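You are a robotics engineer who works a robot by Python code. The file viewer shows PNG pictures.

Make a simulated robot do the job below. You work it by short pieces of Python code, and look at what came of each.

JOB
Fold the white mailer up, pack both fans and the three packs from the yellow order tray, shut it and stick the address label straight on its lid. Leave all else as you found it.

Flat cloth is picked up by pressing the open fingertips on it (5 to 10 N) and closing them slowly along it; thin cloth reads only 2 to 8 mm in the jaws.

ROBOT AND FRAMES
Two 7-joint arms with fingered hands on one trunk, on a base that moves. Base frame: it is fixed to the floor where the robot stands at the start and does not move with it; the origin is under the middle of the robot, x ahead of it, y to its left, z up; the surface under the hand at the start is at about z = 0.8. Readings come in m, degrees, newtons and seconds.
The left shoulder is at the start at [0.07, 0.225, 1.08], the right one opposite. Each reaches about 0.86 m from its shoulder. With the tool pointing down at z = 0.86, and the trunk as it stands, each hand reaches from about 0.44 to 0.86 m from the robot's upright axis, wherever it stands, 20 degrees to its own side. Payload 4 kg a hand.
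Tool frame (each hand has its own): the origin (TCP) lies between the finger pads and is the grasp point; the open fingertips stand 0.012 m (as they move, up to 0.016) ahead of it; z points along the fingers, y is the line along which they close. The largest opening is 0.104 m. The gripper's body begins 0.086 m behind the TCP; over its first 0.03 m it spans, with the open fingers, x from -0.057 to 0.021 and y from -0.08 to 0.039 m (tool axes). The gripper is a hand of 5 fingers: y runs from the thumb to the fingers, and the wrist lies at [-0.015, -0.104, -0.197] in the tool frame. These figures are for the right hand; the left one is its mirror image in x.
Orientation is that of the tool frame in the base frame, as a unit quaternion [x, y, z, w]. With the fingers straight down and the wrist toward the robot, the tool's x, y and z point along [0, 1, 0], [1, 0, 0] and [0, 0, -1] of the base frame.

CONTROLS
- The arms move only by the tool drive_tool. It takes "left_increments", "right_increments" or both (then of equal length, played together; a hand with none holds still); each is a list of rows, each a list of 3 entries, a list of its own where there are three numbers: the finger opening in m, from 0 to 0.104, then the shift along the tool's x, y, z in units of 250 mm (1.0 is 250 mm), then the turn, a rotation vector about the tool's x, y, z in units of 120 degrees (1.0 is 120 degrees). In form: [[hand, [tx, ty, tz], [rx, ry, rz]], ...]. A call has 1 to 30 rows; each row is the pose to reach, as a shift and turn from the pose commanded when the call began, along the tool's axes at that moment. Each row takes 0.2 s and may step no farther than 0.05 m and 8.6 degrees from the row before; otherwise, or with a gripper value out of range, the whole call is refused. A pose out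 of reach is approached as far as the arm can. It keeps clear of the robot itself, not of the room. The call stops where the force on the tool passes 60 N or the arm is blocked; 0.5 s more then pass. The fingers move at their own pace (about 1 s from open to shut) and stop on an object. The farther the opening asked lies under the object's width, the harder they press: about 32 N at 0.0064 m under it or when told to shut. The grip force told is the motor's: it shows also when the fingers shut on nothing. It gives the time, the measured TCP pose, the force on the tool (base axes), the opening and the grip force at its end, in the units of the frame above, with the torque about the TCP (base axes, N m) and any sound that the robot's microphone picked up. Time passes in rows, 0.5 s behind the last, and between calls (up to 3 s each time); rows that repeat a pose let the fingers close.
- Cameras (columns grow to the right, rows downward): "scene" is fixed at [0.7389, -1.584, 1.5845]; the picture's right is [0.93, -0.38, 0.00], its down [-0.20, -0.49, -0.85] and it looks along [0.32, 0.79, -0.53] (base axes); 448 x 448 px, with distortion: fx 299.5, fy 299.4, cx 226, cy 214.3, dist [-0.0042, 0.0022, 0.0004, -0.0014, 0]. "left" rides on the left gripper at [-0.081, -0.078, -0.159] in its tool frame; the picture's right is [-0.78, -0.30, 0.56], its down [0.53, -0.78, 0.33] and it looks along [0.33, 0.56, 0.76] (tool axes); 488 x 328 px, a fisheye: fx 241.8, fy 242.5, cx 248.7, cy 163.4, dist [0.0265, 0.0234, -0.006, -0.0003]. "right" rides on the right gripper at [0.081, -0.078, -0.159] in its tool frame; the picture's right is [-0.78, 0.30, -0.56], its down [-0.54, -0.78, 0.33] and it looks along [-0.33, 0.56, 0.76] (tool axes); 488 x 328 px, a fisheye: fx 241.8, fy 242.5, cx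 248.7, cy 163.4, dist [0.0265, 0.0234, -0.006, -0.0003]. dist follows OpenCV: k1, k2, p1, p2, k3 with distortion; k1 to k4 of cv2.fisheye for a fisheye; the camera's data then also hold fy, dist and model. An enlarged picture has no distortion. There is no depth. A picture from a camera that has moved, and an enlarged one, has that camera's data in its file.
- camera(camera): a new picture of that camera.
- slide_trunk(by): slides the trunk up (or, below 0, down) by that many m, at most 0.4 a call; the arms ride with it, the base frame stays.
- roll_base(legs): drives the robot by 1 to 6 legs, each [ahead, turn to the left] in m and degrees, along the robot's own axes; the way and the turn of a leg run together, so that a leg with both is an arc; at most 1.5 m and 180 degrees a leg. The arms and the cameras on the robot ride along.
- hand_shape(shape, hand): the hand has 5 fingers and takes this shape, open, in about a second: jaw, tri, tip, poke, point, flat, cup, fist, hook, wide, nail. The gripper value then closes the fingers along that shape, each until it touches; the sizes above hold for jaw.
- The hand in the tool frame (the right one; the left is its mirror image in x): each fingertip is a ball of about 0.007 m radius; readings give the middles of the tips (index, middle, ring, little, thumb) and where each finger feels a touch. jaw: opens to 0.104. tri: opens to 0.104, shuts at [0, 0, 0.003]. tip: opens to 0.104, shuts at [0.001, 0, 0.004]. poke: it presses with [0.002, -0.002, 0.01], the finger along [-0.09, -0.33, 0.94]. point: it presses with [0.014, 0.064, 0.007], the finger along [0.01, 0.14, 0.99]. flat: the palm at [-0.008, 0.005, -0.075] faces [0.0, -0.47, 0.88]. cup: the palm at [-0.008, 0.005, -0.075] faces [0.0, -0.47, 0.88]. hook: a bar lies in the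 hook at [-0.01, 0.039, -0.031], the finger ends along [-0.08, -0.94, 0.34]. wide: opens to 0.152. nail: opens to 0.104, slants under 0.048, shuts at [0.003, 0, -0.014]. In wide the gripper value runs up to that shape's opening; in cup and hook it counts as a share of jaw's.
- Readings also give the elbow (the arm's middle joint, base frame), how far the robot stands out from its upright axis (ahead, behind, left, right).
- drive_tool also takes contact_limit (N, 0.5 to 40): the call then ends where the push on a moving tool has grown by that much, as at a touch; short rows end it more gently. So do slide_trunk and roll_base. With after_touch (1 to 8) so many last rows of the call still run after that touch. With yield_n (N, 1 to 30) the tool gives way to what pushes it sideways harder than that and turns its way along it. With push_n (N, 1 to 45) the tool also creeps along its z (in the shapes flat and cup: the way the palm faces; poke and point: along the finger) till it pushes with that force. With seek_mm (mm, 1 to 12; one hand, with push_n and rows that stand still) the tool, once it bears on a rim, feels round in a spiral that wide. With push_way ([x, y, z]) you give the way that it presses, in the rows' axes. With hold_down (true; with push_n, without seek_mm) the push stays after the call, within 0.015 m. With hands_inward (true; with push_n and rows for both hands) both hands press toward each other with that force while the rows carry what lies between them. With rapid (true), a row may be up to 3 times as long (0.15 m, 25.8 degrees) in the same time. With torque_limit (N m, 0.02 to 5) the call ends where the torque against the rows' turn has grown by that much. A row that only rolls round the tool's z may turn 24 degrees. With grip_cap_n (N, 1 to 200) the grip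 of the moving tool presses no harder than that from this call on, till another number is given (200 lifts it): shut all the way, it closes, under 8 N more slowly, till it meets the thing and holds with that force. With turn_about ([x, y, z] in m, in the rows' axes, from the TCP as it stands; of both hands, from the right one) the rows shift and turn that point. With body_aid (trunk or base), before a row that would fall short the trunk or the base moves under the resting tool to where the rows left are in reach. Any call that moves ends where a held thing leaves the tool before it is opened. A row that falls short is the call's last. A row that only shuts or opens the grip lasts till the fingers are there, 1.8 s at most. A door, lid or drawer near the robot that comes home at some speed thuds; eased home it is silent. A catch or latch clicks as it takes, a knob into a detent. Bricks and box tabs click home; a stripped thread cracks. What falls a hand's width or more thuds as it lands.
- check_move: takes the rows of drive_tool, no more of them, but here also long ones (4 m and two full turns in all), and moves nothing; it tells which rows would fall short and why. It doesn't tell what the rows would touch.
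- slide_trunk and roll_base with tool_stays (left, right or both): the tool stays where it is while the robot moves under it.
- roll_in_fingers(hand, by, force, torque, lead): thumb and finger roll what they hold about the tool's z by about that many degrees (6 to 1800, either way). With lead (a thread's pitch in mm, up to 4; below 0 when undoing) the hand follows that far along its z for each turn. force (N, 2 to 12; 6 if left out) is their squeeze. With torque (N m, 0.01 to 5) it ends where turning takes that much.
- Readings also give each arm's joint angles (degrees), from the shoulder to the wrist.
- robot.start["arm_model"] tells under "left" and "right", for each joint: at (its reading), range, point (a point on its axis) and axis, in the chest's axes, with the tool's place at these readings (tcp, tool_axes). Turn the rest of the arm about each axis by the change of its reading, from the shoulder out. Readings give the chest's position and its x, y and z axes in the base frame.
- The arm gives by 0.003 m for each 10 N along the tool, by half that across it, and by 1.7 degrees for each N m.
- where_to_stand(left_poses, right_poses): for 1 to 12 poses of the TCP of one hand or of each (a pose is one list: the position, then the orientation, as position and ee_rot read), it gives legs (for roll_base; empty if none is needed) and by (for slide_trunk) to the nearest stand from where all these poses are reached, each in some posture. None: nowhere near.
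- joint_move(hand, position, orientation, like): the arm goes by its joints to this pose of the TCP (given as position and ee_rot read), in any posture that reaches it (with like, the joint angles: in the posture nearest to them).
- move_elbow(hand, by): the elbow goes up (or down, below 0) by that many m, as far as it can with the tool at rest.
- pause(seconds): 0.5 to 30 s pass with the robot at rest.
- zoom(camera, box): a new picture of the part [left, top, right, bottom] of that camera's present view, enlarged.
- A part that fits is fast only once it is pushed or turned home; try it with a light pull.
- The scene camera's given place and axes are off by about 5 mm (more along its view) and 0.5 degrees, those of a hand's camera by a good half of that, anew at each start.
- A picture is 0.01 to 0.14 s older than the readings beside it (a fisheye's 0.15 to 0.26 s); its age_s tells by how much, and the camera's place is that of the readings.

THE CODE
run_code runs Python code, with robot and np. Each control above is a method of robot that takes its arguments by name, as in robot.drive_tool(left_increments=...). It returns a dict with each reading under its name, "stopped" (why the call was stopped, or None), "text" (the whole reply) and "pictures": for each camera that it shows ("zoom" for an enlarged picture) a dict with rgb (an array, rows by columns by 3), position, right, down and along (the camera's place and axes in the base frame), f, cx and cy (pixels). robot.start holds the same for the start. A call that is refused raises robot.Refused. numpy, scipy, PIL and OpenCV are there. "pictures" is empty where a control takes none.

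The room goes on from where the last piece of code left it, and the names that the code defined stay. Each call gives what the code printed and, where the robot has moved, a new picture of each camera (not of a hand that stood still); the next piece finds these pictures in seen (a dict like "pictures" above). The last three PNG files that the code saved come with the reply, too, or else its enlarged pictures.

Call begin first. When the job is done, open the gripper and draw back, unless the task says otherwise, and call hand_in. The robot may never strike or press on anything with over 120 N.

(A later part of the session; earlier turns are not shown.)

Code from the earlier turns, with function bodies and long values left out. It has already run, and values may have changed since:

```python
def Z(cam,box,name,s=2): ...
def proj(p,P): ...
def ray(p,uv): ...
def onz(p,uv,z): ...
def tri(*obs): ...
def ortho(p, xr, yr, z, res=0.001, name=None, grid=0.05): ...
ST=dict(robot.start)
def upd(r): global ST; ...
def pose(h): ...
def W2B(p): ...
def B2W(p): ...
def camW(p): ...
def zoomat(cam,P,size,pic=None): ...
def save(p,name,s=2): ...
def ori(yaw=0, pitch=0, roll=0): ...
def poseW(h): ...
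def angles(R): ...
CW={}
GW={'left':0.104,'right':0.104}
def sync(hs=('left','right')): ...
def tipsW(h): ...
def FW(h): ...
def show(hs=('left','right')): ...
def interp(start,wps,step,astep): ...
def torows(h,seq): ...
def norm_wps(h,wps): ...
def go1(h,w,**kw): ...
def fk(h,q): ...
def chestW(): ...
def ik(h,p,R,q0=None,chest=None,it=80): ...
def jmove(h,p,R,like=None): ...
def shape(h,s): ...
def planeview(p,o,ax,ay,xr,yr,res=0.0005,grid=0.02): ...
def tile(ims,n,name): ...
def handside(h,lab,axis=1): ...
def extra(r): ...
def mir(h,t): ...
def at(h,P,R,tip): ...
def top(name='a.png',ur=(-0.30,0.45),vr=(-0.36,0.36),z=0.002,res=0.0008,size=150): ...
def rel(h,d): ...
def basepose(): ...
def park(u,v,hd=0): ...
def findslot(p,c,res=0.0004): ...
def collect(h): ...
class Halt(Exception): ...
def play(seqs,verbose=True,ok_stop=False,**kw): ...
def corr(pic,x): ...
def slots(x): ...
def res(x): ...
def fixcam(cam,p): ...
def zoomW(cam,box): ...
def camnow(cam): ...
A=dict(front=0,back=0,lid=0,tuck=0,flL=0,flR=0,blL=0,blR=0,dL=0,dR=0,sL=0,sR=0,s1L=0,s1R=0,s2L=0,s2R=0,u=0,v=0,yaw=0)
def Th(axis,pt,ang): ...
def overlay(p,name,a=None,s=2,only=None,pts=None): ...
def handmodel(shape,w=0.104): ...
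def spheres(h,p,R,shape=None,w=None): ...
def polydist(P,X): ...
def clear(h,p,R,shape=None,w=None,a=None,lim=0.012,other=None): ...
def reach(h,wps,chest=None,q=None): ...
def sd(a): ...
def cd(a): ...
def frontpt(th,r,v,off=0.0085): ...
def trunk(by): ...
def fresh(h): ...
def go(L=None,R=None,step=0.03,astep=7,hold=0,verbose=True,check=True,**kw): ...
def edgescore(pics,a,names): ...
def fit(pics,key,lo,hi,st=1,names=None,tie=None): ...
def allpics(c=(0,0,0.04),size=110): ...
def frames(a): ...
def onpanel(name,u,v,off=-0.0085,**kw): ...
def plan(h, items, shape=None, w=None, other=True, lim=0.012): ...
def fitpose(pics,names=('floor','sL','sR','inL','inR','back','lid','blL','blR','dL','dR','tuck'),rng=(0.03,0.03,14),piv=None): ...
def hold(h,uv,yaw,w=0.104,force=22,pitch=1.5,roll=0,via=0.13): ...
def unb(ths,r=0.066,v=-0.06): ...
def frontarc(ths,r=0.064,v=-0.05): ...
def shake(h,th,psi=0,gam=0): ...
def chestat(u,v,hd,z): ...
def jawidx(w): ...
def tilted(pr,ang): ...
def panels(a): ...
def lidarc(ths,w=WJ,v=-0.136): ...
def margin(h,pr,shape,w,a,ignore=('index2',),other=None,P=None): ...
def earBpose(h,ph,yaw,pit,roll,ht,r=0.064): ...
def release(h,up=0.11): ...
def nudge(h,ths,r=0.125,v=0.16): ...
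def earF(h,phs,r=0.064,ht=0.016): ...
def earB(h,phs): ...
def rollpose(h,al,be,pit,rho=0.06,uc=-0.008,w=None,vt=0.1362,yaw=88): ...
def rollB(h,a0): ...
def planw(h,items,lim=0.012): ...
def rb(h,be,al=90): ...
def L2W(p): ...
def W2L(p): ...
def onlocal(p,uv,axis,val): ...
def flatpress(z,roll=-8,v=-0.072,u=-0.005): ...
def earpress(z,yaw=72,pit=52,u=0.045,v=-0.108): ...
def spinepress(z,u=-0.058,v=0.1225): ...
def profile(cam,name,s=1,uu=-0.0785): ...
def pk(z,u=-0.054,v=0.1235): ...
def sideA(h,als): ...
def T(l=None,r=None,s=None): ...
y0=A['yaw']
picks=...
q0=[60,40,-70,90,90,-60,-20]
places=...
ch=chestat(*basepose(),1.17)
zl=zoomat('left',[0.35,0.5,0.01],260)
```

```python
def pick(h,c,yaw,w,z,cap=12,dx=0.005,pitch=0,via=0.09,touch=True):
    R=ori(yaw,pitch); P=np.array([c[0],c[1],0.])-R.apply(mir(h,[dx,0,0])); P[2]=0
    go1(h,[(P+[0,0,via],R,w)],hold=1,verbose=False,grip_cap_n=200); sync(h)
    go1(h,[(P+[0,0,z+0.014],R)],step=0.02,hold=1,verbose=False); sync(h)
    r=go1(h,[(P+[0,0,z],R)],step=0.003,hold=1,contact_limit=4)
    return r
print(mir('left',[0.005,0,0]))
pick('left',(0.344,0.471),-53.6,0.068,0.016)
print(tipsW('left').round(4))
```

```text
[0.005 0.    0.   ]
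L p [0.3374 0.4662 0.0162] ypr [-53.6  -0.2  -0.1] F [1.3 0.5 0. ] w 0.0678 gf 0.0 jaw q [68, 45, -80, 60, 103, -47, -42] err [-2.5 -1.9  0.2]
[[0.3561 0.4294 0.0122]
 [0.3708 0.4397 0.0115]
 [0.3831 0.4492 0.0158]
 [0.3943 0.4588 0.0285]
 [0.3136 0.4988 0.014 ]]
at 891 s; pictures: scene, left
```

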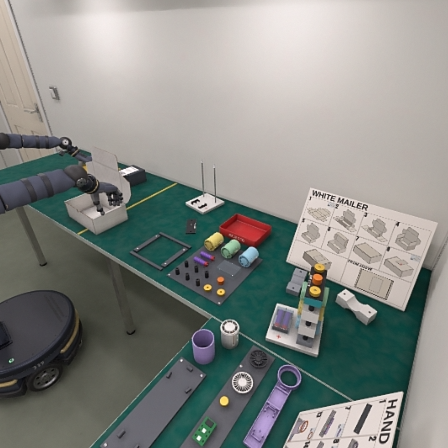

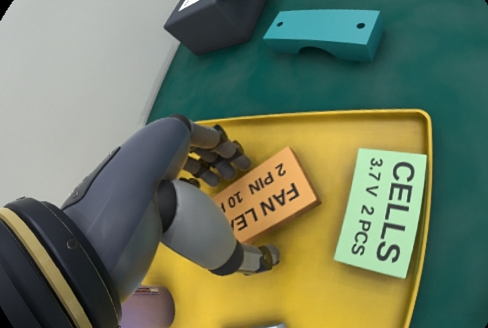

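```python
def seat(h,d=(0,0),dz=0.006,back=0.0007):
    sync(h); p,R=CW[h]
    if np.any(d): go1(h,[(p+[d[0],d[1],0],R)],hold=1,verbose=False); p,R=CW[h]
    r=go1(h,[(p+[0,0,-dz],R)],step=0.001,hold=1,contact_limit=3)
    sync(h)
    if r['stopped'] and FW(h)[2]>1.5: go1(h,[rel(h,[0,0,back])],hold=1)
def grip(h,cap=12,up=0.03):
    go1(h,[(None,None,0.0)],hold=4,grip_cap_n=cap); print(tipsW(h).round(4).tolist()); sync(h); z0=CW[h][0].copy()
    go1(h,[rel(h,[0,0,up])],step=0.008,hold=2); return z0
seat('left',(0.004,0.003))
g0=grip('left',14)
```

```text
>> stopped in row 4 (left hand): the force on the tool changed by as much as was asked; the commanded pose now lies on the row's line, as far along as the tool got
  touch left [None, [0.0074, 0.0403, 0.0125], None, None, None]
L p [0.3435 0.4695 0.0158] ypr [-53.6  -0.2  -0.1] F [0.1 0.  2.1] w 0.0676 gf 0.1 jaw q [69, 45, -81, 58, 106, -47, -44] err [0. 0. 0.]
  touch left [None, [0.0073, 0.0409, 0.0123], None, None, None]
L p [0.3431 0.4701 0.0159] ypr [-53.6  -0.2  -0.1] F [-0.4 -0.1  0.5] w 0.0682 gf 0.0 jaw q [67, 45, -79, 58, 104, -48, -43] err [-0.5  0.5 -0.6]
  touch left [[-0.0062, 0.0255, 0.0035], [0.0107, 0.0237, 0.0038], [0.027, 0.0226, 0.0], None, [-0.0002, -0.0245, 0.002]]
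L p [0.3439 0.4703 0.016 ] ypr [-53.6  -0.2  -0.1] F [ 1.4  0.5 -0.1] w 0.0447 gf 13.8 jaw q [67, 45, -79, 58, 104, -48, -43] err [ 0.4  0.8 -0.5]
[[0.3562, 0.4437, 0.012], [0.3698, 0.454, 0.0119], [0.3835, 0.4644, 0.016], [0.4002, 0.4657, 0.0282], [0.3247, 0.4946, 0.0134]]
  touch left [[-0.0065, 0.0242, 0.004], [0.0101, 0.024, 0.0044], [0.0267, 0.023, 0.0002], None, [-0.0008, -0.0256, 0.0029]]
L p [0.3429 0.4695 0.0452] ypr [-53.8  -0.2   0.1] F [0.1 0.2 0.3] w 0.0432 gf 13.8 jaw q [70, 46, -79, 61, 102, -50, -40] err [-1.  -0.9 -0.8]
at 897 s; pictures: scene, left
```

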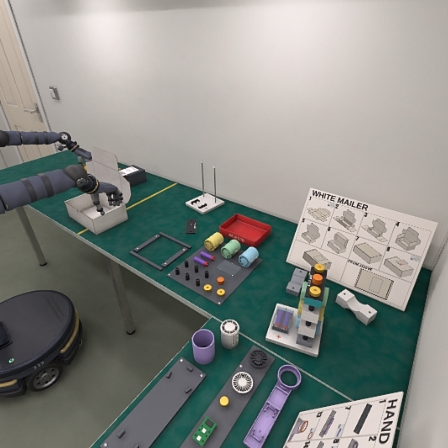

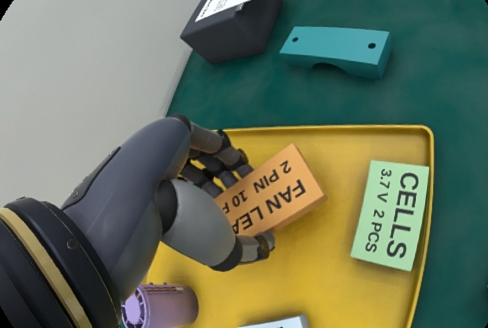

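```python
def chk(h,wps,shape=None,lim=0.008,other=True):
    s=interp(CW[h]+(GW[h],),norm_wps(h,wps),0.02,6); o='left' if h=='right' else 'right'; oth=spheres(o,*poseW(o)); bad=0
    for x,(q,e) in zip(s,reach(h,s)):
        w=x[2] if x[2]>0.001 else float(ST[h+'_width'])
        c=clear(h,x[0],x[1],shape,w,None,lim,oth if other else None)
        if c or e>0.001: print(x[0].round(3),angles(x[1]),q,e,c); bad+=1
    return bad
Rp=ori(-90+A['yaw'],0); P=L2W([0.006,-0.05,0.0])
wp=[([0.33,0.47,0.14],),([0.07,0.38,0.15],ori(-75,0)),(P+[-0.015,0.1,0.14],Rp),(P+[0,0,0.12],Rp)]
if not chk('left',wp):
    go1('left',wp,hold=2)
pics=allpics((0.08,0,0.08),120)
fitpose(pics,names=('floor','front','sL','sR','inL','inR','back'),rng=(0.003,0.003,1))
ims=[overlay(p,None,s=(1.5 if i else 1.2)) for i,p in enumerate(pics)]
tile(ims,2,'a.png')
```

```text
touch left [[-0.0061, 0.0235, 0.0047], [0.0103, 0.0235, 0.004], [0.0281, 0.023, 0.0003], None, [-0.0001, -0.0244, 0.0032]]
  touch left [[-0.0062, 0.0241, 0.0042], [0.01, 0.0243, 0.0041], [0.0273, 0.0225, 0.0003], None, [0.0002, -0.0247, 0.0029]]
L p [ 0.0864 -0.0401  0.1191] ypr [-93.4  -0.   -0.1] F [-0.3  0.4 -0.6] w 0.0431 gf 14.6 jaw q [79, -8, -85, 67, 85, -55, -13] err [ 0.1 -1.  -0.9]
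[(-6163, array([ 0.0811,  0.0085, -3.2429])), (-6157, array([ 0.0812,  0.0085, -3.3307])), (-6154, array([ 0.081 ,  0.0085, -3.238 ]))]
at 904 s; pictures: scene, left, a.png
```

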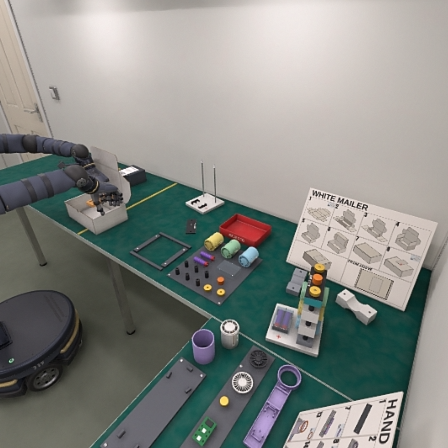

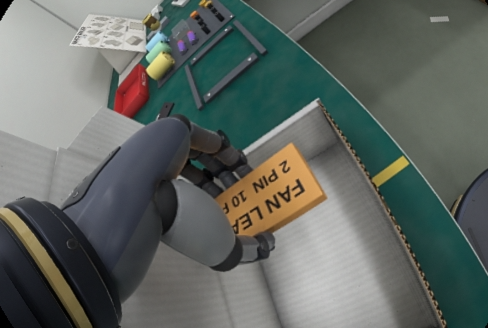

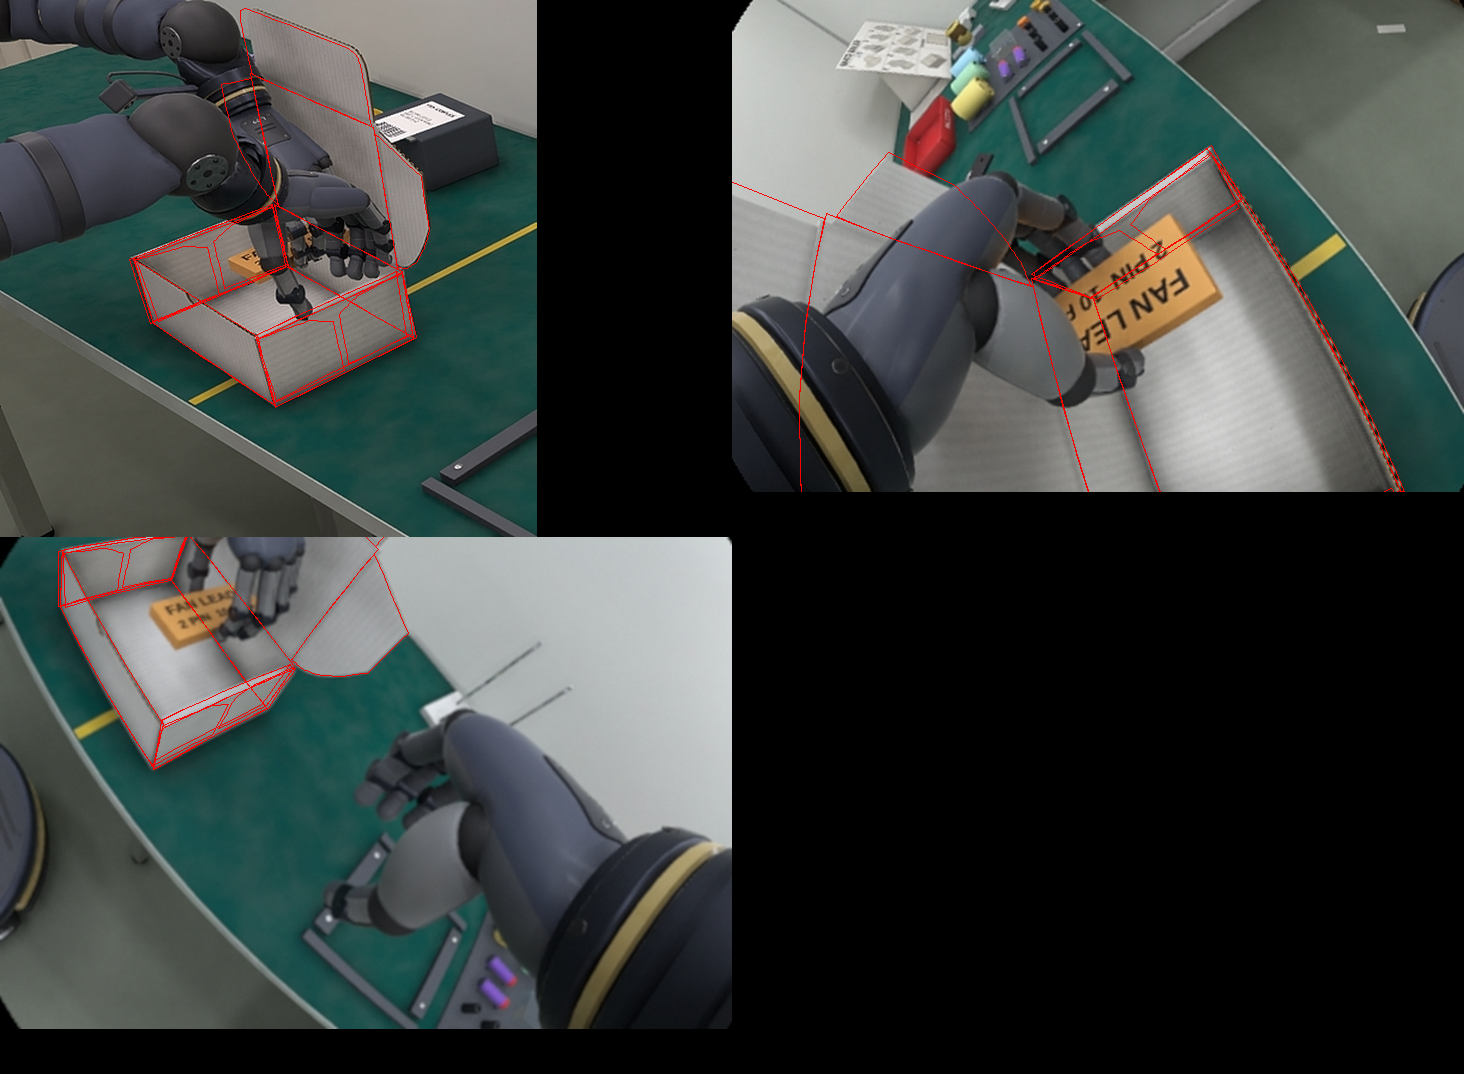

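```python
def put(h,P,z,wopen,R=None,up=0.13,lim=3):
    sync(h); R=R or CW[h][1]; P=np.array([P[0],P[1],0.])
    go1(h,[(P+[0,0,z+0.04],R)],step=0.02,hold=1,verbose=False); sync(h)
    go1(h,[(P+[0,0,z+0.008],R)],step=0.008,hold=1,verbose=False); sync(h)
    r=go1(h,[(P+[0,0,z-0.005],R)],step=0.0015,hold=1,contact_limit=lim)
    sync(h)
    go1(h,[(None,None,wopen)],hold=4,ok_stop=True,grip_cap_n=200); sync(h)
    go1(h,[rel(h,[0,0,0.025])],step=0.008,verbose=False); p,R=CW[h]
    go1(h,[([p[0],p[1],up],)],step=0.025,hold=1)
put('left',L2W([0.005,-0.05,0]),0.015,0.062,ori(-90+A['yaw'],0))
```

```text
>> stopped in row 7 (left hand): the force on the tool changed by as much as was asked; the commanded pose now lies on the row's line, as far along as the tool got
  touch left [[-0.0056, 0.0252, 0.0053], [0.0102, 0.0239, 0.0039], [0.0281, 0.0233, 0.0002], None, [0.0006, -0.0263, 0.0024]]
L p [ 0.0831 -0.043   0.0155] ypr [-93.1  -0.    0. ] F [-0.7 -0.4  1. ] w 0.0432 gf 14.1 jaw q [69, -10, -90, 59, 81, -47, -19] err [0. 0. 0.]
  touch left [None, [0.0107, 0.0662, -0.0376], None, None, None]
L p [ 0.0828 -0.0405  0.0144] ypr [-93.1  -0.    0. ] F [-0.2  0.7 -0.4] w 0.0617 gf 0.1 jaw q [69, -10, -90, 59, 81, -47, -19] err [-0.3  2.5 -1.1]
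L p [ 0.0838 -0.0431  0.1314] ypr [-92.9  -0.   -0.1] F [0.2 0.3 0.5] w 0.0617 gf 0.0 jaw q [79, -8, -84, 67, 84, -56, -12] err [ 1.  -2.7  1.4]
at 913 s; pictures: scene, left
```

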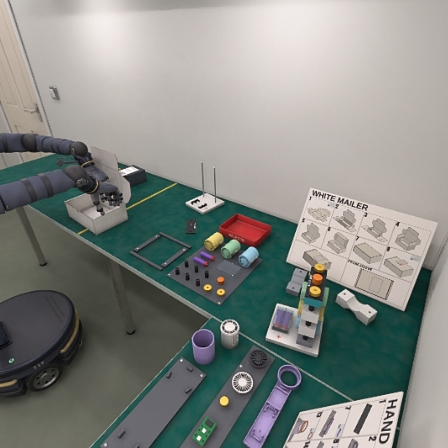

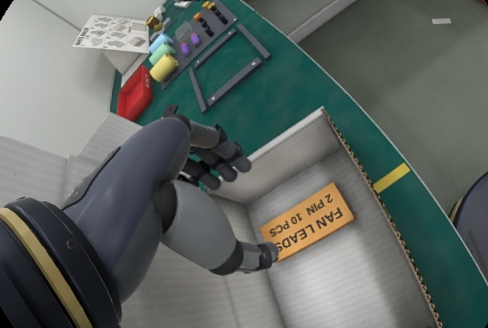

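```python
wp=[(L2W([-0.015,0.06,0.14]),),([0.07,0.38,0.15],ori(-90,0),0.088),([0.235,0.46,0.13],ori(-94.5,0))]
if not chk('left',wp):
    go1('left',wp,verbose=False)
    pick('left',(0.2407,0.460),-94.5,0.088,0.0185)
    print(tipsW('left').round(4))
```

```text
L p [0.2337 0.4588 0.0197] ypr [-94.7  -0.3  -0.2] F [0.7 0.4 0. ] w 0.0873 gf 0.0 jaw q [65, 51, -77, 71, 114, -66, -77] err [-2.  -1.6  1.2]
[[0.2234 0.4085 0.016 ]
 [0.2405 0.4065 0.0151]
 [0.2579 0.4057 0.0178]
 [0.2711 0.4033 0.0352]
 [0.238  0.5108 0.0175]]
at 921 s; pictures: scene, left
```

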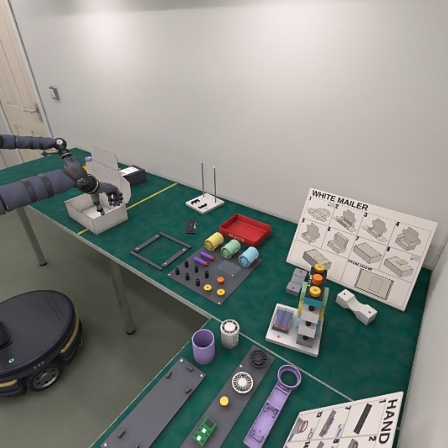

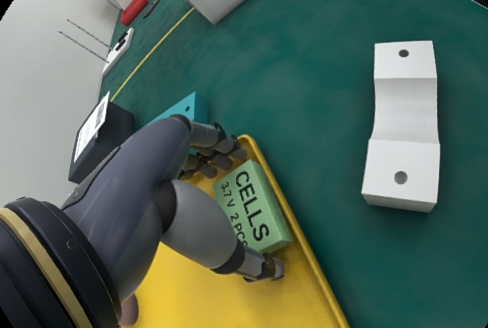

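```python
sync('left'); go1('left',[rel('left',[0.004,0.001,-0.002])],step=0.002,hold=1,contact_limit=3)
g0=grip('left',16)
print(g0)
assert ST['left_width']>0.06
Rp=ori(-90+A['yaw'],0); P=L2W([-0.04,0.04,0.0])
wp=[([0.23,0.46,0.14],),([0.06,0.38,0.15],ori(-90,0)),(P+[0,0,0.125],Rp)]
if not chk('left',wp):
    go1('left',wp,hold=2)
pics=allpics((0.08,0,0.08),120)
fitpose(pics,names=('floor','front','sL','sR','inL','inR','back'),rng=(0.003,0.003,1))
ims=[overlay(p,None,s=(1.5 if i else 1.2)) for i,p in enumerate(pics)]
tile(ims,2,'a.png')
```

```text
L p [0.239  0.46   0.0169] ypr [-94.7  -0.2  -0.2] F [-0.7  0.4  0. ] w 0.0873 gf 0.2 jaw q [65, 50, -77, 70, 114, -67, -78] err [ 1.3  0.2 -0.8]
  touch left [[-0.0068, 0.0352, 0.0044], [0.0114, 0.0357, 0.0046], [0.0228, 0.0364, -0.0003], None, [-0.0002, -0.0369, 0.0036]]
L p [0.2389 0.46   0.0169] ypr [-94.7  -0.3  -0.3] F [-0.1 -0.4 -1.1] w 0.0661 gf 16.3 jaw q [65, 50, -77, 70, 114, -67, -78] err [ 1.2  0.2 -0.8]
[[0.2284, 0.4208, 0.0125], [0.247, 0.419, 0.0126], [0.2637, 0.4207, 0.0163], [0.2798, 0.4205, 0.0283], [0.2423, 0.5015, 0.0142]]
  touch left [[-0.0071, 0.0342, 0.0039], [0.0115, 0.0359, 0.0036], [0.0232, 0.0361, 0.001], None, [0.0001, -0.0369, 0.0031]]
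L p [0.2383 0.4602 0.0483] ypr [-94.7  -0.3  -0.2] F [-0.9 -0.5 -0.7] w 0.0663 gf 15.9 jaw q [67, 52, -76, 73, 114, -69, -75] err [-0.6  0.1  1.4]
[0.23891541 0.46003098 0.0169    ]
  touch left [[-0.0069, 0.0345, 0.0038], [0.0109, 0.0365, 0.0047], [0.0228, 0.0359, 0.0012], None, [0.0004, -0.0368, 0.0024]]
L p [0.0431 0.0517 0.1244] ypr [-93.    0.2   0.3] F [-0.5 -0.4 -1.1] w 0.0661 gf 16.1 jaw q [77, 10, -85, 96, 76, -56, 2] err [-0.3  1.  -0.6]
[(-7288, array([ 0.08  ,  0.0101, -3.8803])), (-7287, array([ 0.08  ,  0.01  , -3.8632])), (-7287, array([ 0.08  ,  0.01  , -3.8699]))]
at 931 s; pictures: scene, left, a.png
```

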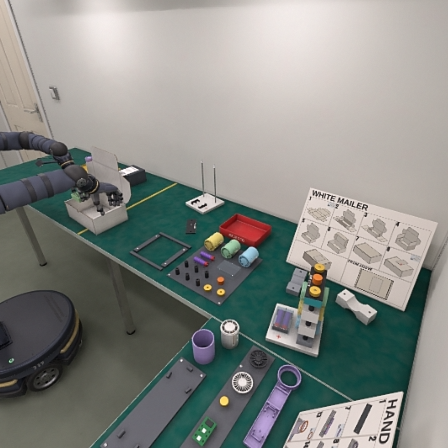

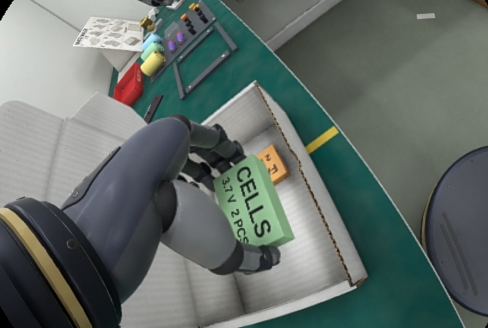

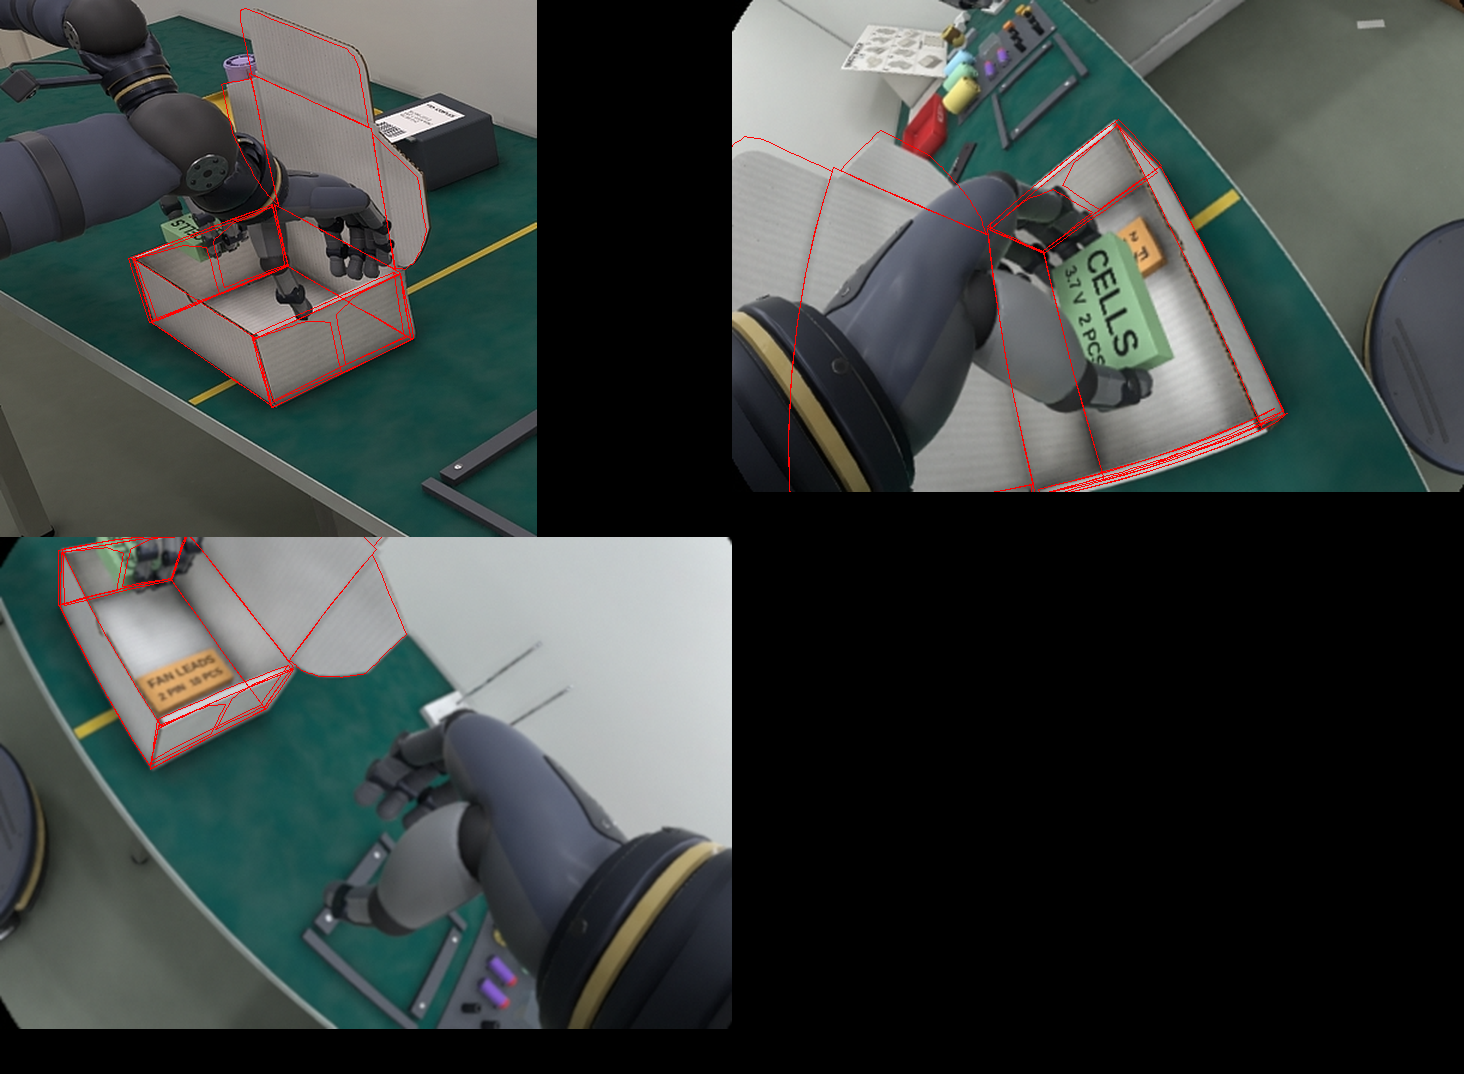

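```python
put('left',L2W([-0.039,0.04,0]),0.016,0.082,ori(-90+A['yaw'],0))
wp=[([0.06,0.38,0.15],ori(-75,0),0.08),([0.30,0.59,0.13],ori(-59.5,0))]
if not chk('left',wp):
    go1('left',wp,verbose=False)
    pick('left',(0.306,0.591),-59.5,0.08,0.0185)
    print(tipsW('left').round(4))
```

```text
>> stopped in row 8 (left hand): the force on the tool changed by as much as was asked; the commanded pose now lies on the row's line, as far along as the tool got
  touch left [[-0.0074, 0.0351, 0.0044], [0.0112, 0.0362, 0.004], [0.0227, 0.0361, 0.0017], None, [0.0009, -0.0376, 0.0031]]
L p [0.0437 0.0528 0.0176] ypr [-93.9  -0.1  -0.3] F [ 0.1 -0.3 -0.1] w 0.0661 gf 15.7 jaw q [68, 9, -92, 89, 71, -48, -5] err [0. 0. 0.]
L p [0.0438 0.0527 0.0173] ypr [-93.9  -0.1  -0.3] F [0.5 0.5 0.2] w 0.0818 gf 0.2 jaw q [68, 9, -92, 89, 71, -48, -5] err [ 0.2 -0.1 -0.3]
L p [0.0449 0.0523 0.1281] ypr [-93.9  -0.1  -0.2] F [ 0.8 -0.5 -0.1] w 0.0818 gf 0.0 jaw q [77, 10, -84, 95, 78, -57, 0] err [ 1.  -0.4 -1.9]
L p [0.3016 0.5883 0.0181] ypr [-59.6  -0.1   0.1] F [-0.4 -0.5 -0.4] w 0.0802 gf 0.0 jaw q [63, 57, -74, 58, 115, -56, -64] err [-0.1 -0.2 -0.4]
[[0.3204 0.5439 0.0143]
 [0.3339 0.5534 0.014 ]
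 [0.3495 0.5604 0.0174]
 [0.3628 0.5688 0.0322]
 [0.2777 0.6303 0.0157]]
at 949 s; pictures: scene, left
```

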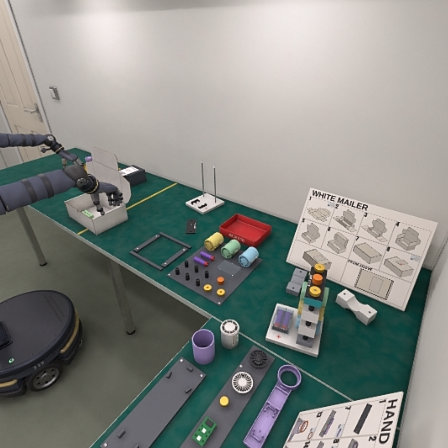

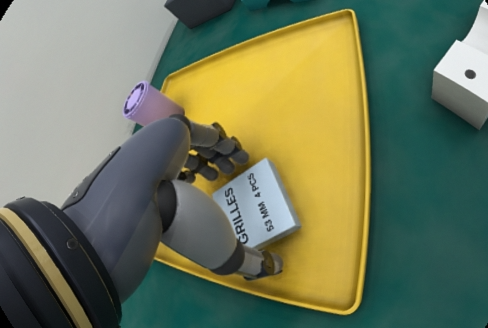

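```python
seat('left',(0.001,0.001),dz=0.005)
g0=grip('left',15); print(g0)
assert ST['left_width']>0.05
wp=[([0.30,0.58,0.14],),([0.10,0.42,0.15],ori(-30,0))]
assert not chk('left',wp)
go1('left',wp)
r=upd(robot.roll_base(legs=[[0,-14]])); extra(r); sync(); print(basepose()); show(['left','right'])
Rp=ori(A['yaw'],0); P=L2W([0.0,-0.06,0.0])
wp=[([0.04,0.2,0.15],ori(-20,0)),(P+[-0.01,0,0.14],Rp),(P+[0,0,0.125],Rp)]
print(chk('left',wp), clear('left',P+[0,0,0.03],Rp,'jaw',0.075),reach('left',[(P+[0,0,0.03],Rp)]))
```

```text
>> stopped in row 6 (left hand): the force on the tool changed by as much as was asked; the commanded pose now lies on the row's line, as far along as the tool got
  touch left [None, [0.0071, 0.0479, 0.0129], None, None, None]
L p [0.3029 0.5898 0.0161] ypr [-59.6   0.1   0.1] F [-0.8  1.   1. ] w 0.0802 gf 0.0 jaw q [63, 56, -74, 57, 115, -56, -65] err [0. 0. 0.]
  touch left [[-0.0061, 0.0289, 0.0034], [0.0116, 0.0289, 0.0045], [0.0279, 0.0282, 0.0007], None, [0.0003, -0.0334, 0.0033]]
L p [0.3031 0.5896 0.0163] ypr [-59.6  -0.    0. ] F [-0.1  0.4  0.7] w 0.0549 gf 14.7 jaw q [63, 56, -74, 57, 115, -56, -65] err [ 0.2 -0.2  0.2]
[[0.3155, 0.5585, 0.012], [0.3291, 0.5668, 0.0121], [0.3442, 0.576, 0.0162], [0.3548, 0.5846, 0.0286], [0.283, 0.6221, 0.0132]]
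  touch left [[-0.006, 0.0295, 0.0046], [0.0111, 0.0283, 0.0036], [0.0288, 0.0285, -0.0004], None, [-0.0014, -0.0323, 0.0023]]
L p [0.3015 0.5896 0.0452] ypr [-59.6  -0.1   0.1] F [-0.3  0.7 -0.4] w 0.0542 gf 15.4 jaw q [65, 58, -73, 60, 113, -58, -62] err [-1.7 -0.  -1.1]
[0.30312851 0.58958995 0.0163    ]
  touch left [[-0.0064, 0.0276, 0.0047], [0.0111, 0.0287, 0.0044], [0.0272, 0.0279, 0.0005], None, [0.0003, -0.0332, 0.0027]]
L p [0.1002 0.4207 0.147 ] ypr [-29.7   0.2  -0. ] F [0.4 0.2 0.3] w 0.0543 gf 15.5 jaw q [73, 74, -78, 137, 57, -63, 48] err [ 0.2  0.7 -3. ]
  >> left_touch: [[-0.0065, 0.0283, 0.0034], [0.0108, 0.0285, 0.0045], [0.0281, 0.0284, -0.0002], -, [-0.0003, -0.0333, 0.003]]
(np.float64(-0.35993352115269867), np.float64(0.2676380981380199), np.float64(-23.4))
L p [0.1227 0.3013 0.1465] ypr [-44.2   0.2   0. ] F [ 0.3 -0.3 -0.1] w 0.0543 gf 14.8 jaw q [73, 74, -78, 137, 57, -63, 48] err [0. 0. 0.]
R p [-0.1603 -0.3363  0.2003] ypr [ 5.5  5.  -0.1] F [0.1 0.3 0. ] w 0.0441 gf 0.0 jaw q [78, 103, -78, 107, 114, -52, -32] err [0. 0. 0.]
0 {} [([64, -7, -86, 76, 27, -97, 99], 0.0)]
at 959 s; pictures: scene, right, left
```

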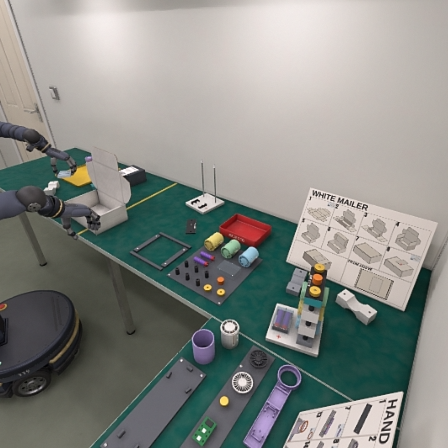

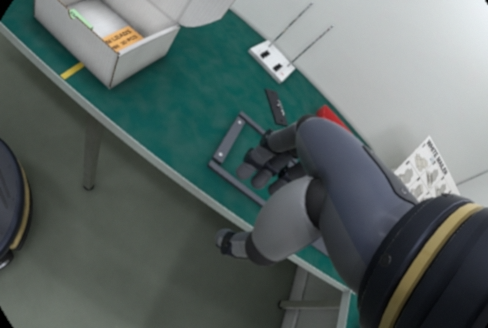

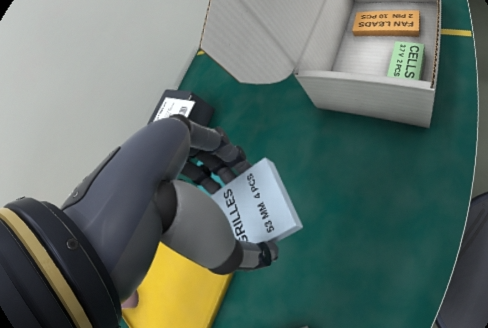

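```python
zl=zoomat('left',[0.08,0,0.0],150)
ortho(zl,(-0.03,0.2),(-0.14,0.16),0.017,res=0.0003,name='a.png')
go1('left',wp,hold=2)
pics=allpics((0.08,0,0.08),120)
fitpose(pics,names=('floor','front','sL','sR','inL','inR','back'),rng=(0.003,0.003,1))
print(L2W([0.005,-0.05,0]),L2W([-0.039,0.04,0]))
```

```text
touch left [[-0.0057, 0.0273, 0.0039], [0.0114, 0.0279, 0.0047], [0.0278, 0.0275, 0.0002], None, [0.0001, -0.0331, 0.003]]
L p [ 0.0777 -0.0525  0.1245] ypr [-3.8  0.2  0.1] F [-0.9 -0.5  0.3] w 0.0543 gf 14.7 jaw q [84, -7, -92, 80, 49, -98, 105] err [ 1.8 -2.7 -0.5]
[(-5754, array([ 0.0834,  0.0091, -4.4487])), (-5750, array([ 0.0831,  0.0088, -4.2824])), (-5749, array([ 0.0833,  0.0089, -4.4348]))]
[ 0.08447153 -0.04110128  0.        ] [0.04758515 0.05204052 0.        ]
at 962 s; pictures: scene, left, a.png
```

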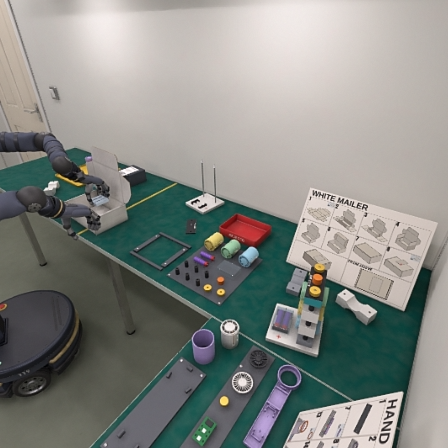

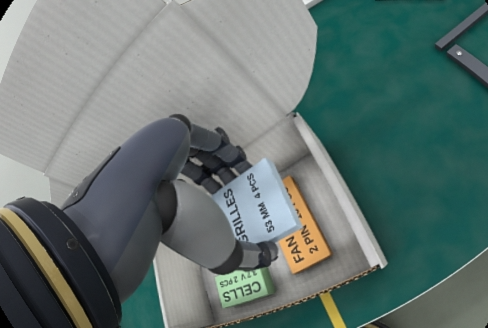

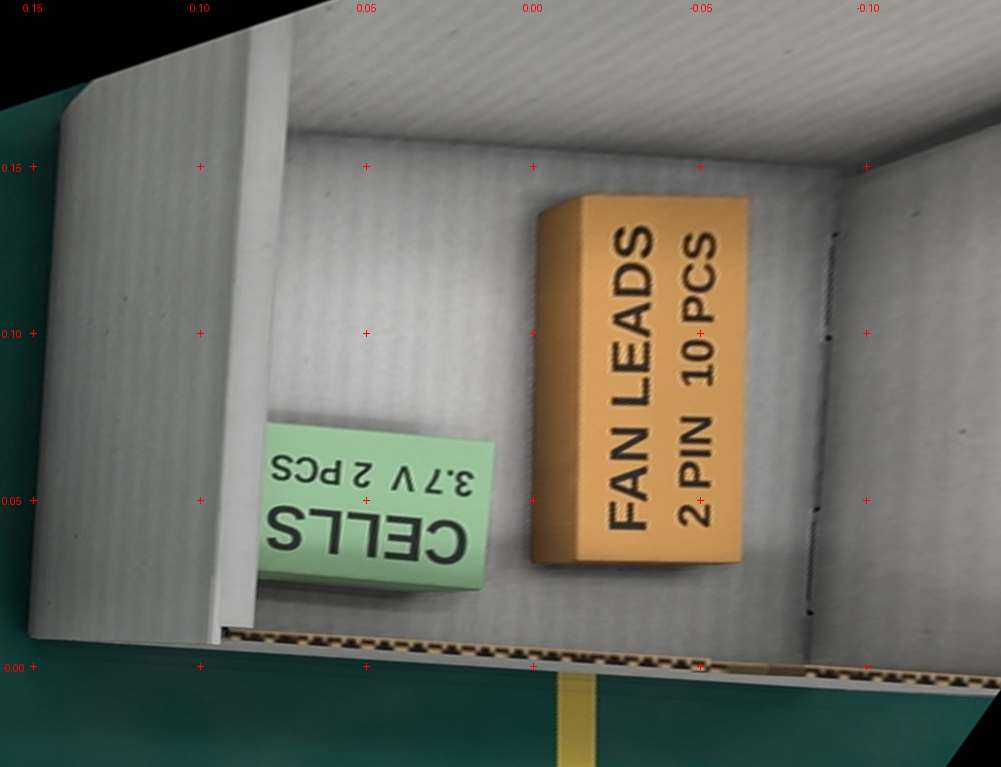

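```python
put('left',[0.08,-0.047],0.030,0.071,ori(-3.5,0))
wp=[([0.04,0.0,0.15],ori(-15,0)),([0.04,0.2,0.16],ori(-30,0)),([0.12,0.32,0.16],ori(-44,0))]
assert not chk('left',wp)
go1('left',wp,verbose=False)
zl=zoomat('left',[0.08,0,0.0],150)
ortho(zl,(-0.03,0.2),(-0.14,0.16),0.031,res=0.0003,name='a.png')
r=upd(robot.roll_base(legs=[[0,14]])); extra(r); sync(); print(basepose())
shape('left','tri'); sync('left')
go1('left',[([0.34,0.63,0.13],ori(-20,12),0.08)],hold=2)
z1=zoomat('left',[0.45,0.54,0.04],200); save(z1,'b.png',2)
```

```text
>> stopped in row 11 (left hand): the force on the tool changed by as much as was asked; the commanded pose now lies on the row's line, as far along as the tool got
  touch left [[-0.006, 0.0293, 0.0051], [0.0113, 0.0278, 0.0037], [0.0279, 0.0274, -0.0003], None, [-0.0003, -0.0329, 0.0032]]
L p [ 0.0793 -0.0482  0.0289] ypr [-3.8 -0.   0. ] F [ 0.2 -0.   1. ] w 0.0543 gf 15.1 jaw q [72, -7, -95, 76, 37, -92, 106] err [0. 0. 0.]
L p [ 0.0795 -0.0481  0.0288] ypr [-3.8 -0.   0. ] F [0.6 0.3 0.2] w 0.072 gf 0.1 jaw q [72, -7, -95, 76, 38, -92, 106] err [ 0.2  0.1 -0.1]
L p [ 0.0806 -0.0479  0.1307] ypr [-3.8 -0.2  0. ] F [ 0.1 -0.2  0. ] w 0.072 gf 0.1 jaw q [81, -6, -89, 81, 45, -101, 103] err [1.1 0.3 0.7]
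(np.float64(-0.3626579975370522), np.float64(0.2706376361743015), np.float64(-9.7))
L p [0.3381 0.6308 0.129 ] ypr [-20.   11.8   0.1] F [-0.4 -0.6 -0.2] w 0.0806 gf 0.0 tri q [74, 72, -83, 80, 90, -33, -5] err [-1.9  0.8 -1. ]
at 980 s; pictures: scene, right, left, a.png, b.png
```

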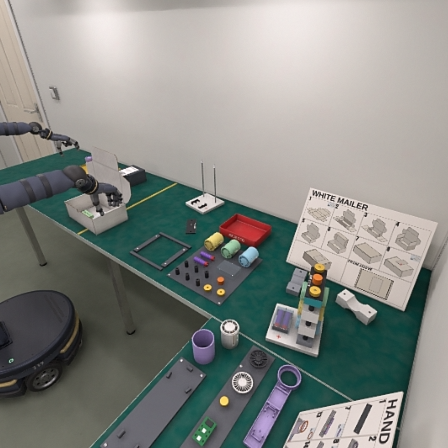

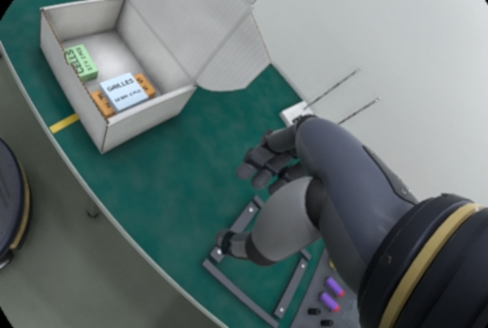

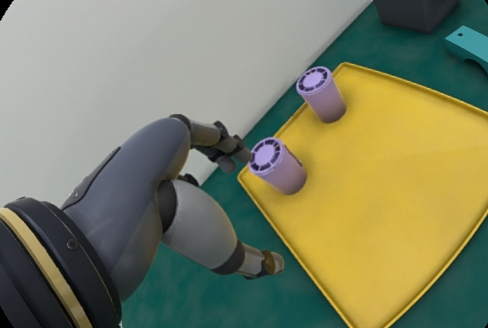

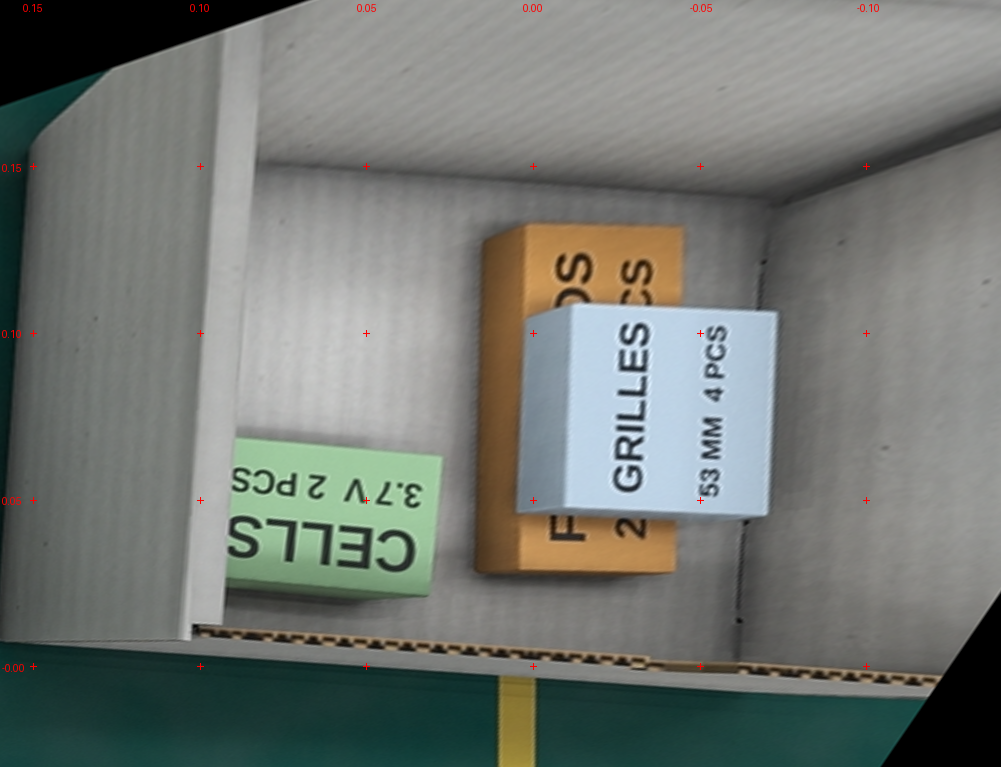

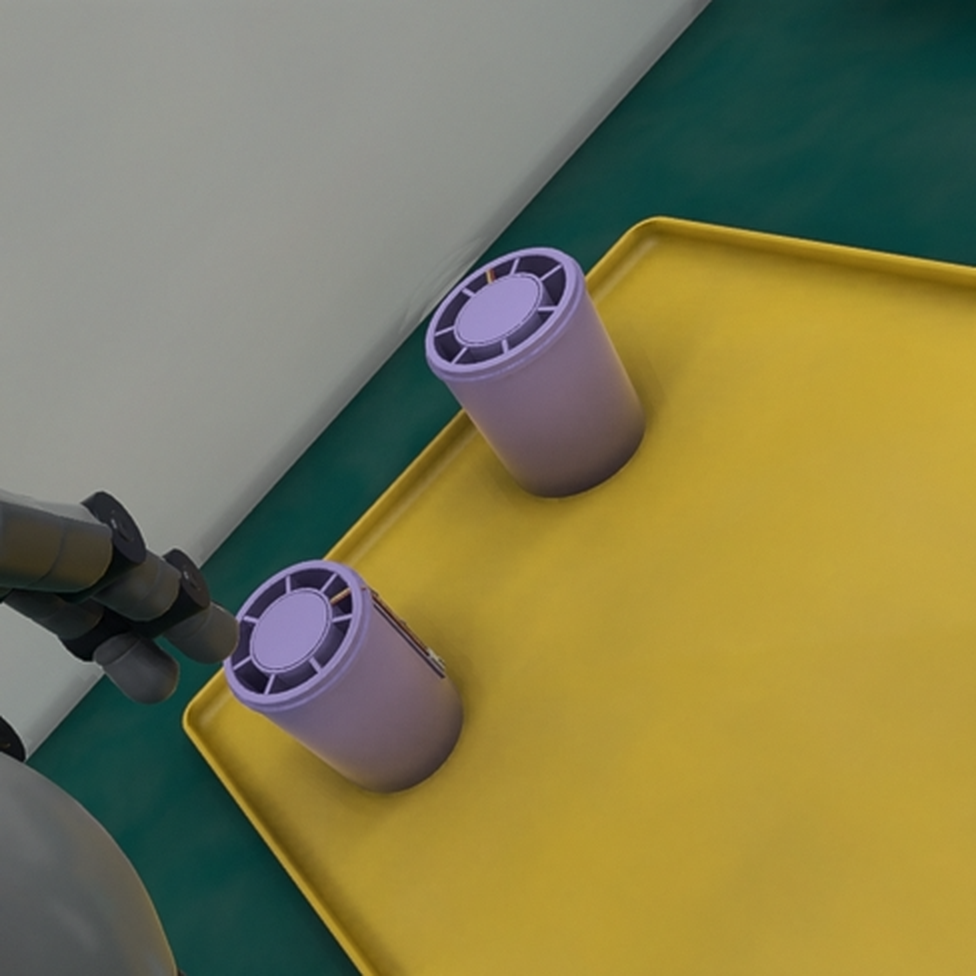

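```python
from scipy.optimize import least_squares
F={}
for k,(arc,topc,rim) in dict(f1=([(463,715),(456,749),(427,779),(392,792),(366,788)],(291,629),[(224,665),(262,583),(322,559)]),f2=([(645,422),(636,454),(601,485),(560,497),(531,492)],(498,309),[(426,341),(470,275),(541,247)])).items():
    B=np.array([onz(z1,(np.array(x)+.5)/2-.5,0.003) for x in arc])[:,:2]
    d=ray(z1,(np.array(topc)+.5)/2-.5); o=z1['position']
    def res(x):
        c=o+d*(x[0]-o[2])/d[2]
        return np.linalg.norm(B-c[:2],axis=1)-x[1]
    s=least_squares(res,[0.07,0.025]); c=o+d*(s.x[0]-o[2])/d[2]; F[k]=c
    print(k,c.round(4),'r',s.x[1].round(4),s.fun.round(4),'rim r',[round(np.linalg.norm(onz(z1,(np.array(x)+.5)/2-.5,c[2])-c),4) for x in rim])
```

```text
f1 [0.4317 0.5943 0.071 ] r 0.0243 [-0.0007  0.0004  0.      0.0001  0.0002] rim r [np.float64(0.0258), np.float64(0.0266), np.float64(0.0254)]
f2 [0.4612 0.4749 0.0718] r 0.0234 [-0.0003  0.0001  0.     -0.0002  0.0003] rim r [np.float64(0.0254), np.float64(0.026), np.float64(0.0252)]
at 980 s; pictures: none, as the robot has not moved
```

```python
pick('left',F['f1'][:2],-40,0.078,0.054,dx=0.002,pitch=5,via=0.115)
print(tipsW('left').round(4), tipsW('left')[[0,1,4]].mean(0))
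```

```text
Traceback (most recent call last):
  File "code133", line 1, in <module>
    pick('left',F['f1'][:2],-40,0.078,0.054,dx=0.002,pitch=5,via=0.115)
    ~~~~^^^^^^^^^^^^^^^^^^^^^^^^^^^^^^^^^^^^^^^^^^^^^^^^^^^^^^^^^^^^^^^
  File "code122", line 4, in pick
    go1(h,[(P+[0,0,z+0.014],R)],step=0.02,hold=1,verbose=False); sync(h)
    ~~~^^^^^^^^^^^^^^^^^^^^^^^^^^^^^^^^^^^^^^^^^^^^^^^^^^^^^^^^
  File "code8", line 68, in go1
    def go1(h,w,**kw): return go(**{('L' if h=='left' else 'R'):w},**kw)
                              ~~^^^^^^^^^^^^^^^^^^^^^^^^^^^^^^^^^^^^^^^^
  File "code25", line 10, in go
    if e>0.002: raise Halt('IK %s %s %s %s %s'%(h,x[0].round(3),angles(x[1]),q,e))
                ^^^^^^^^^^^^^^^^^^^^^^^^^^^^^^^^^^^^^^^^^^^^^^^^^^^^^^^^^^^^^^^^^^
Halt: IK left [0.43  0.593 0.068] [-40.   5.   0.] [77, 29, -68, 3, 114, -60, -71] 0.004
at 983 s; pictures: scene, left
```

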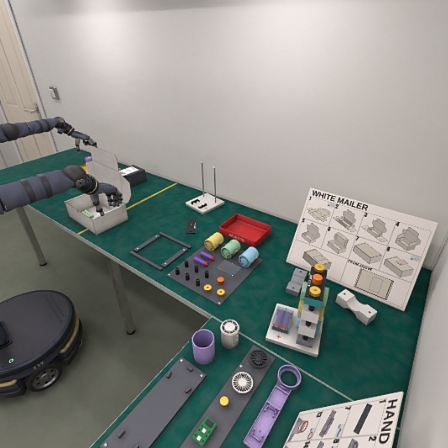

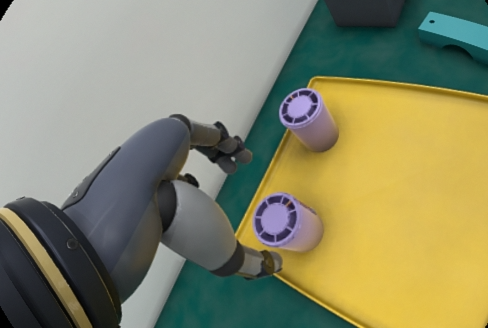

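```python
for b in [(-0.36,0.27,-20),(-0.33,0.265,-20),(-0.33,0.265,-16)]:
    ch=chestat(*b,1.179)
    print(b,reach('left',[([0.43,0.593,0.054],ori(-35,3)),([0.46,0.474,0.054],ori(-30,3)),(L2W([0.018,0.068,0.054]),ori(-40,3))],ch,q0))
r=upd(robot.roll_base(legs=[[0.025,-9]],tool_stays='left')); extra(r); sync(); print(basepose()); show(['left','right'])
pick('left',F['f1'][:2],-40,0.078,0.054,dx=0.002,pitch=3,via=0.11)
print(tipsW('left').round(4))
```

```text
(-0.36, 0.27, -20) [([60, 57, -57, 40, 102, -52, -47], 0.0), ([66, 48, -65, 45, 89, -45, -22], 0.0), ([59, 23, -80, 108, 27, -77, 64], 0.0)]
(-0.33, 0.265, -20) [([55, 65, -58, 53, 104, -48, -41], 0.0), ([62, 55, -66, 58, 85, -43, -14], 0.0), ([56, 22, -80, 113, 24, -82, 66], 0.0)]
(-0.33, 0.265, -16) [([59, 57, -58, 49, 100, -50, -42], 0.0), ([65, 48, -66, 53, 84, -45, -16], 0.0), ([57, 17, -81, 110, 24, -80, 64], 0.0)]
(np.float64(-0.33856368413316484), np.float64(0.2646615118788023), np.float64(-18.3))
L p [0.4299 0.5926 0.1138] ypr [-40.    4.9   0.3] F [ 0.6  0.1 -0.8] w 0.0769 gf 0.0 tri q [72, 65, -73, 51, 113, -53, -47] err [0. 0. 0.]
R p [-0.0869 -0.3251  0.1999] ypr [10.2  4.9 -0.1] F [-0.1 -0.9 -0.2] w 0.0441 gf 0.1 jaw q [77, 103, -77, 107, 114, -52, -32] err [0. 0. 0.]
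L p [0.4308 0.5929 0.0541] ypr [-40.3   2.8  -0.4] F [0.8 0.1 0.3] w 0.0769 gf 0.1 tri q [66, 60, -71, 44, 116, -51, -53] err [0.3 0.  0.1]
[[0.46   0.5557 0.0524]
 [0.4716 0.5701 0.0521]
 [0.4402 0.6184 0.1079]
 [0.446  0.6281 0.1161]
 [0.3953 0.6231 0.0495]]
at 989 s; pictures: scene, right, left
```

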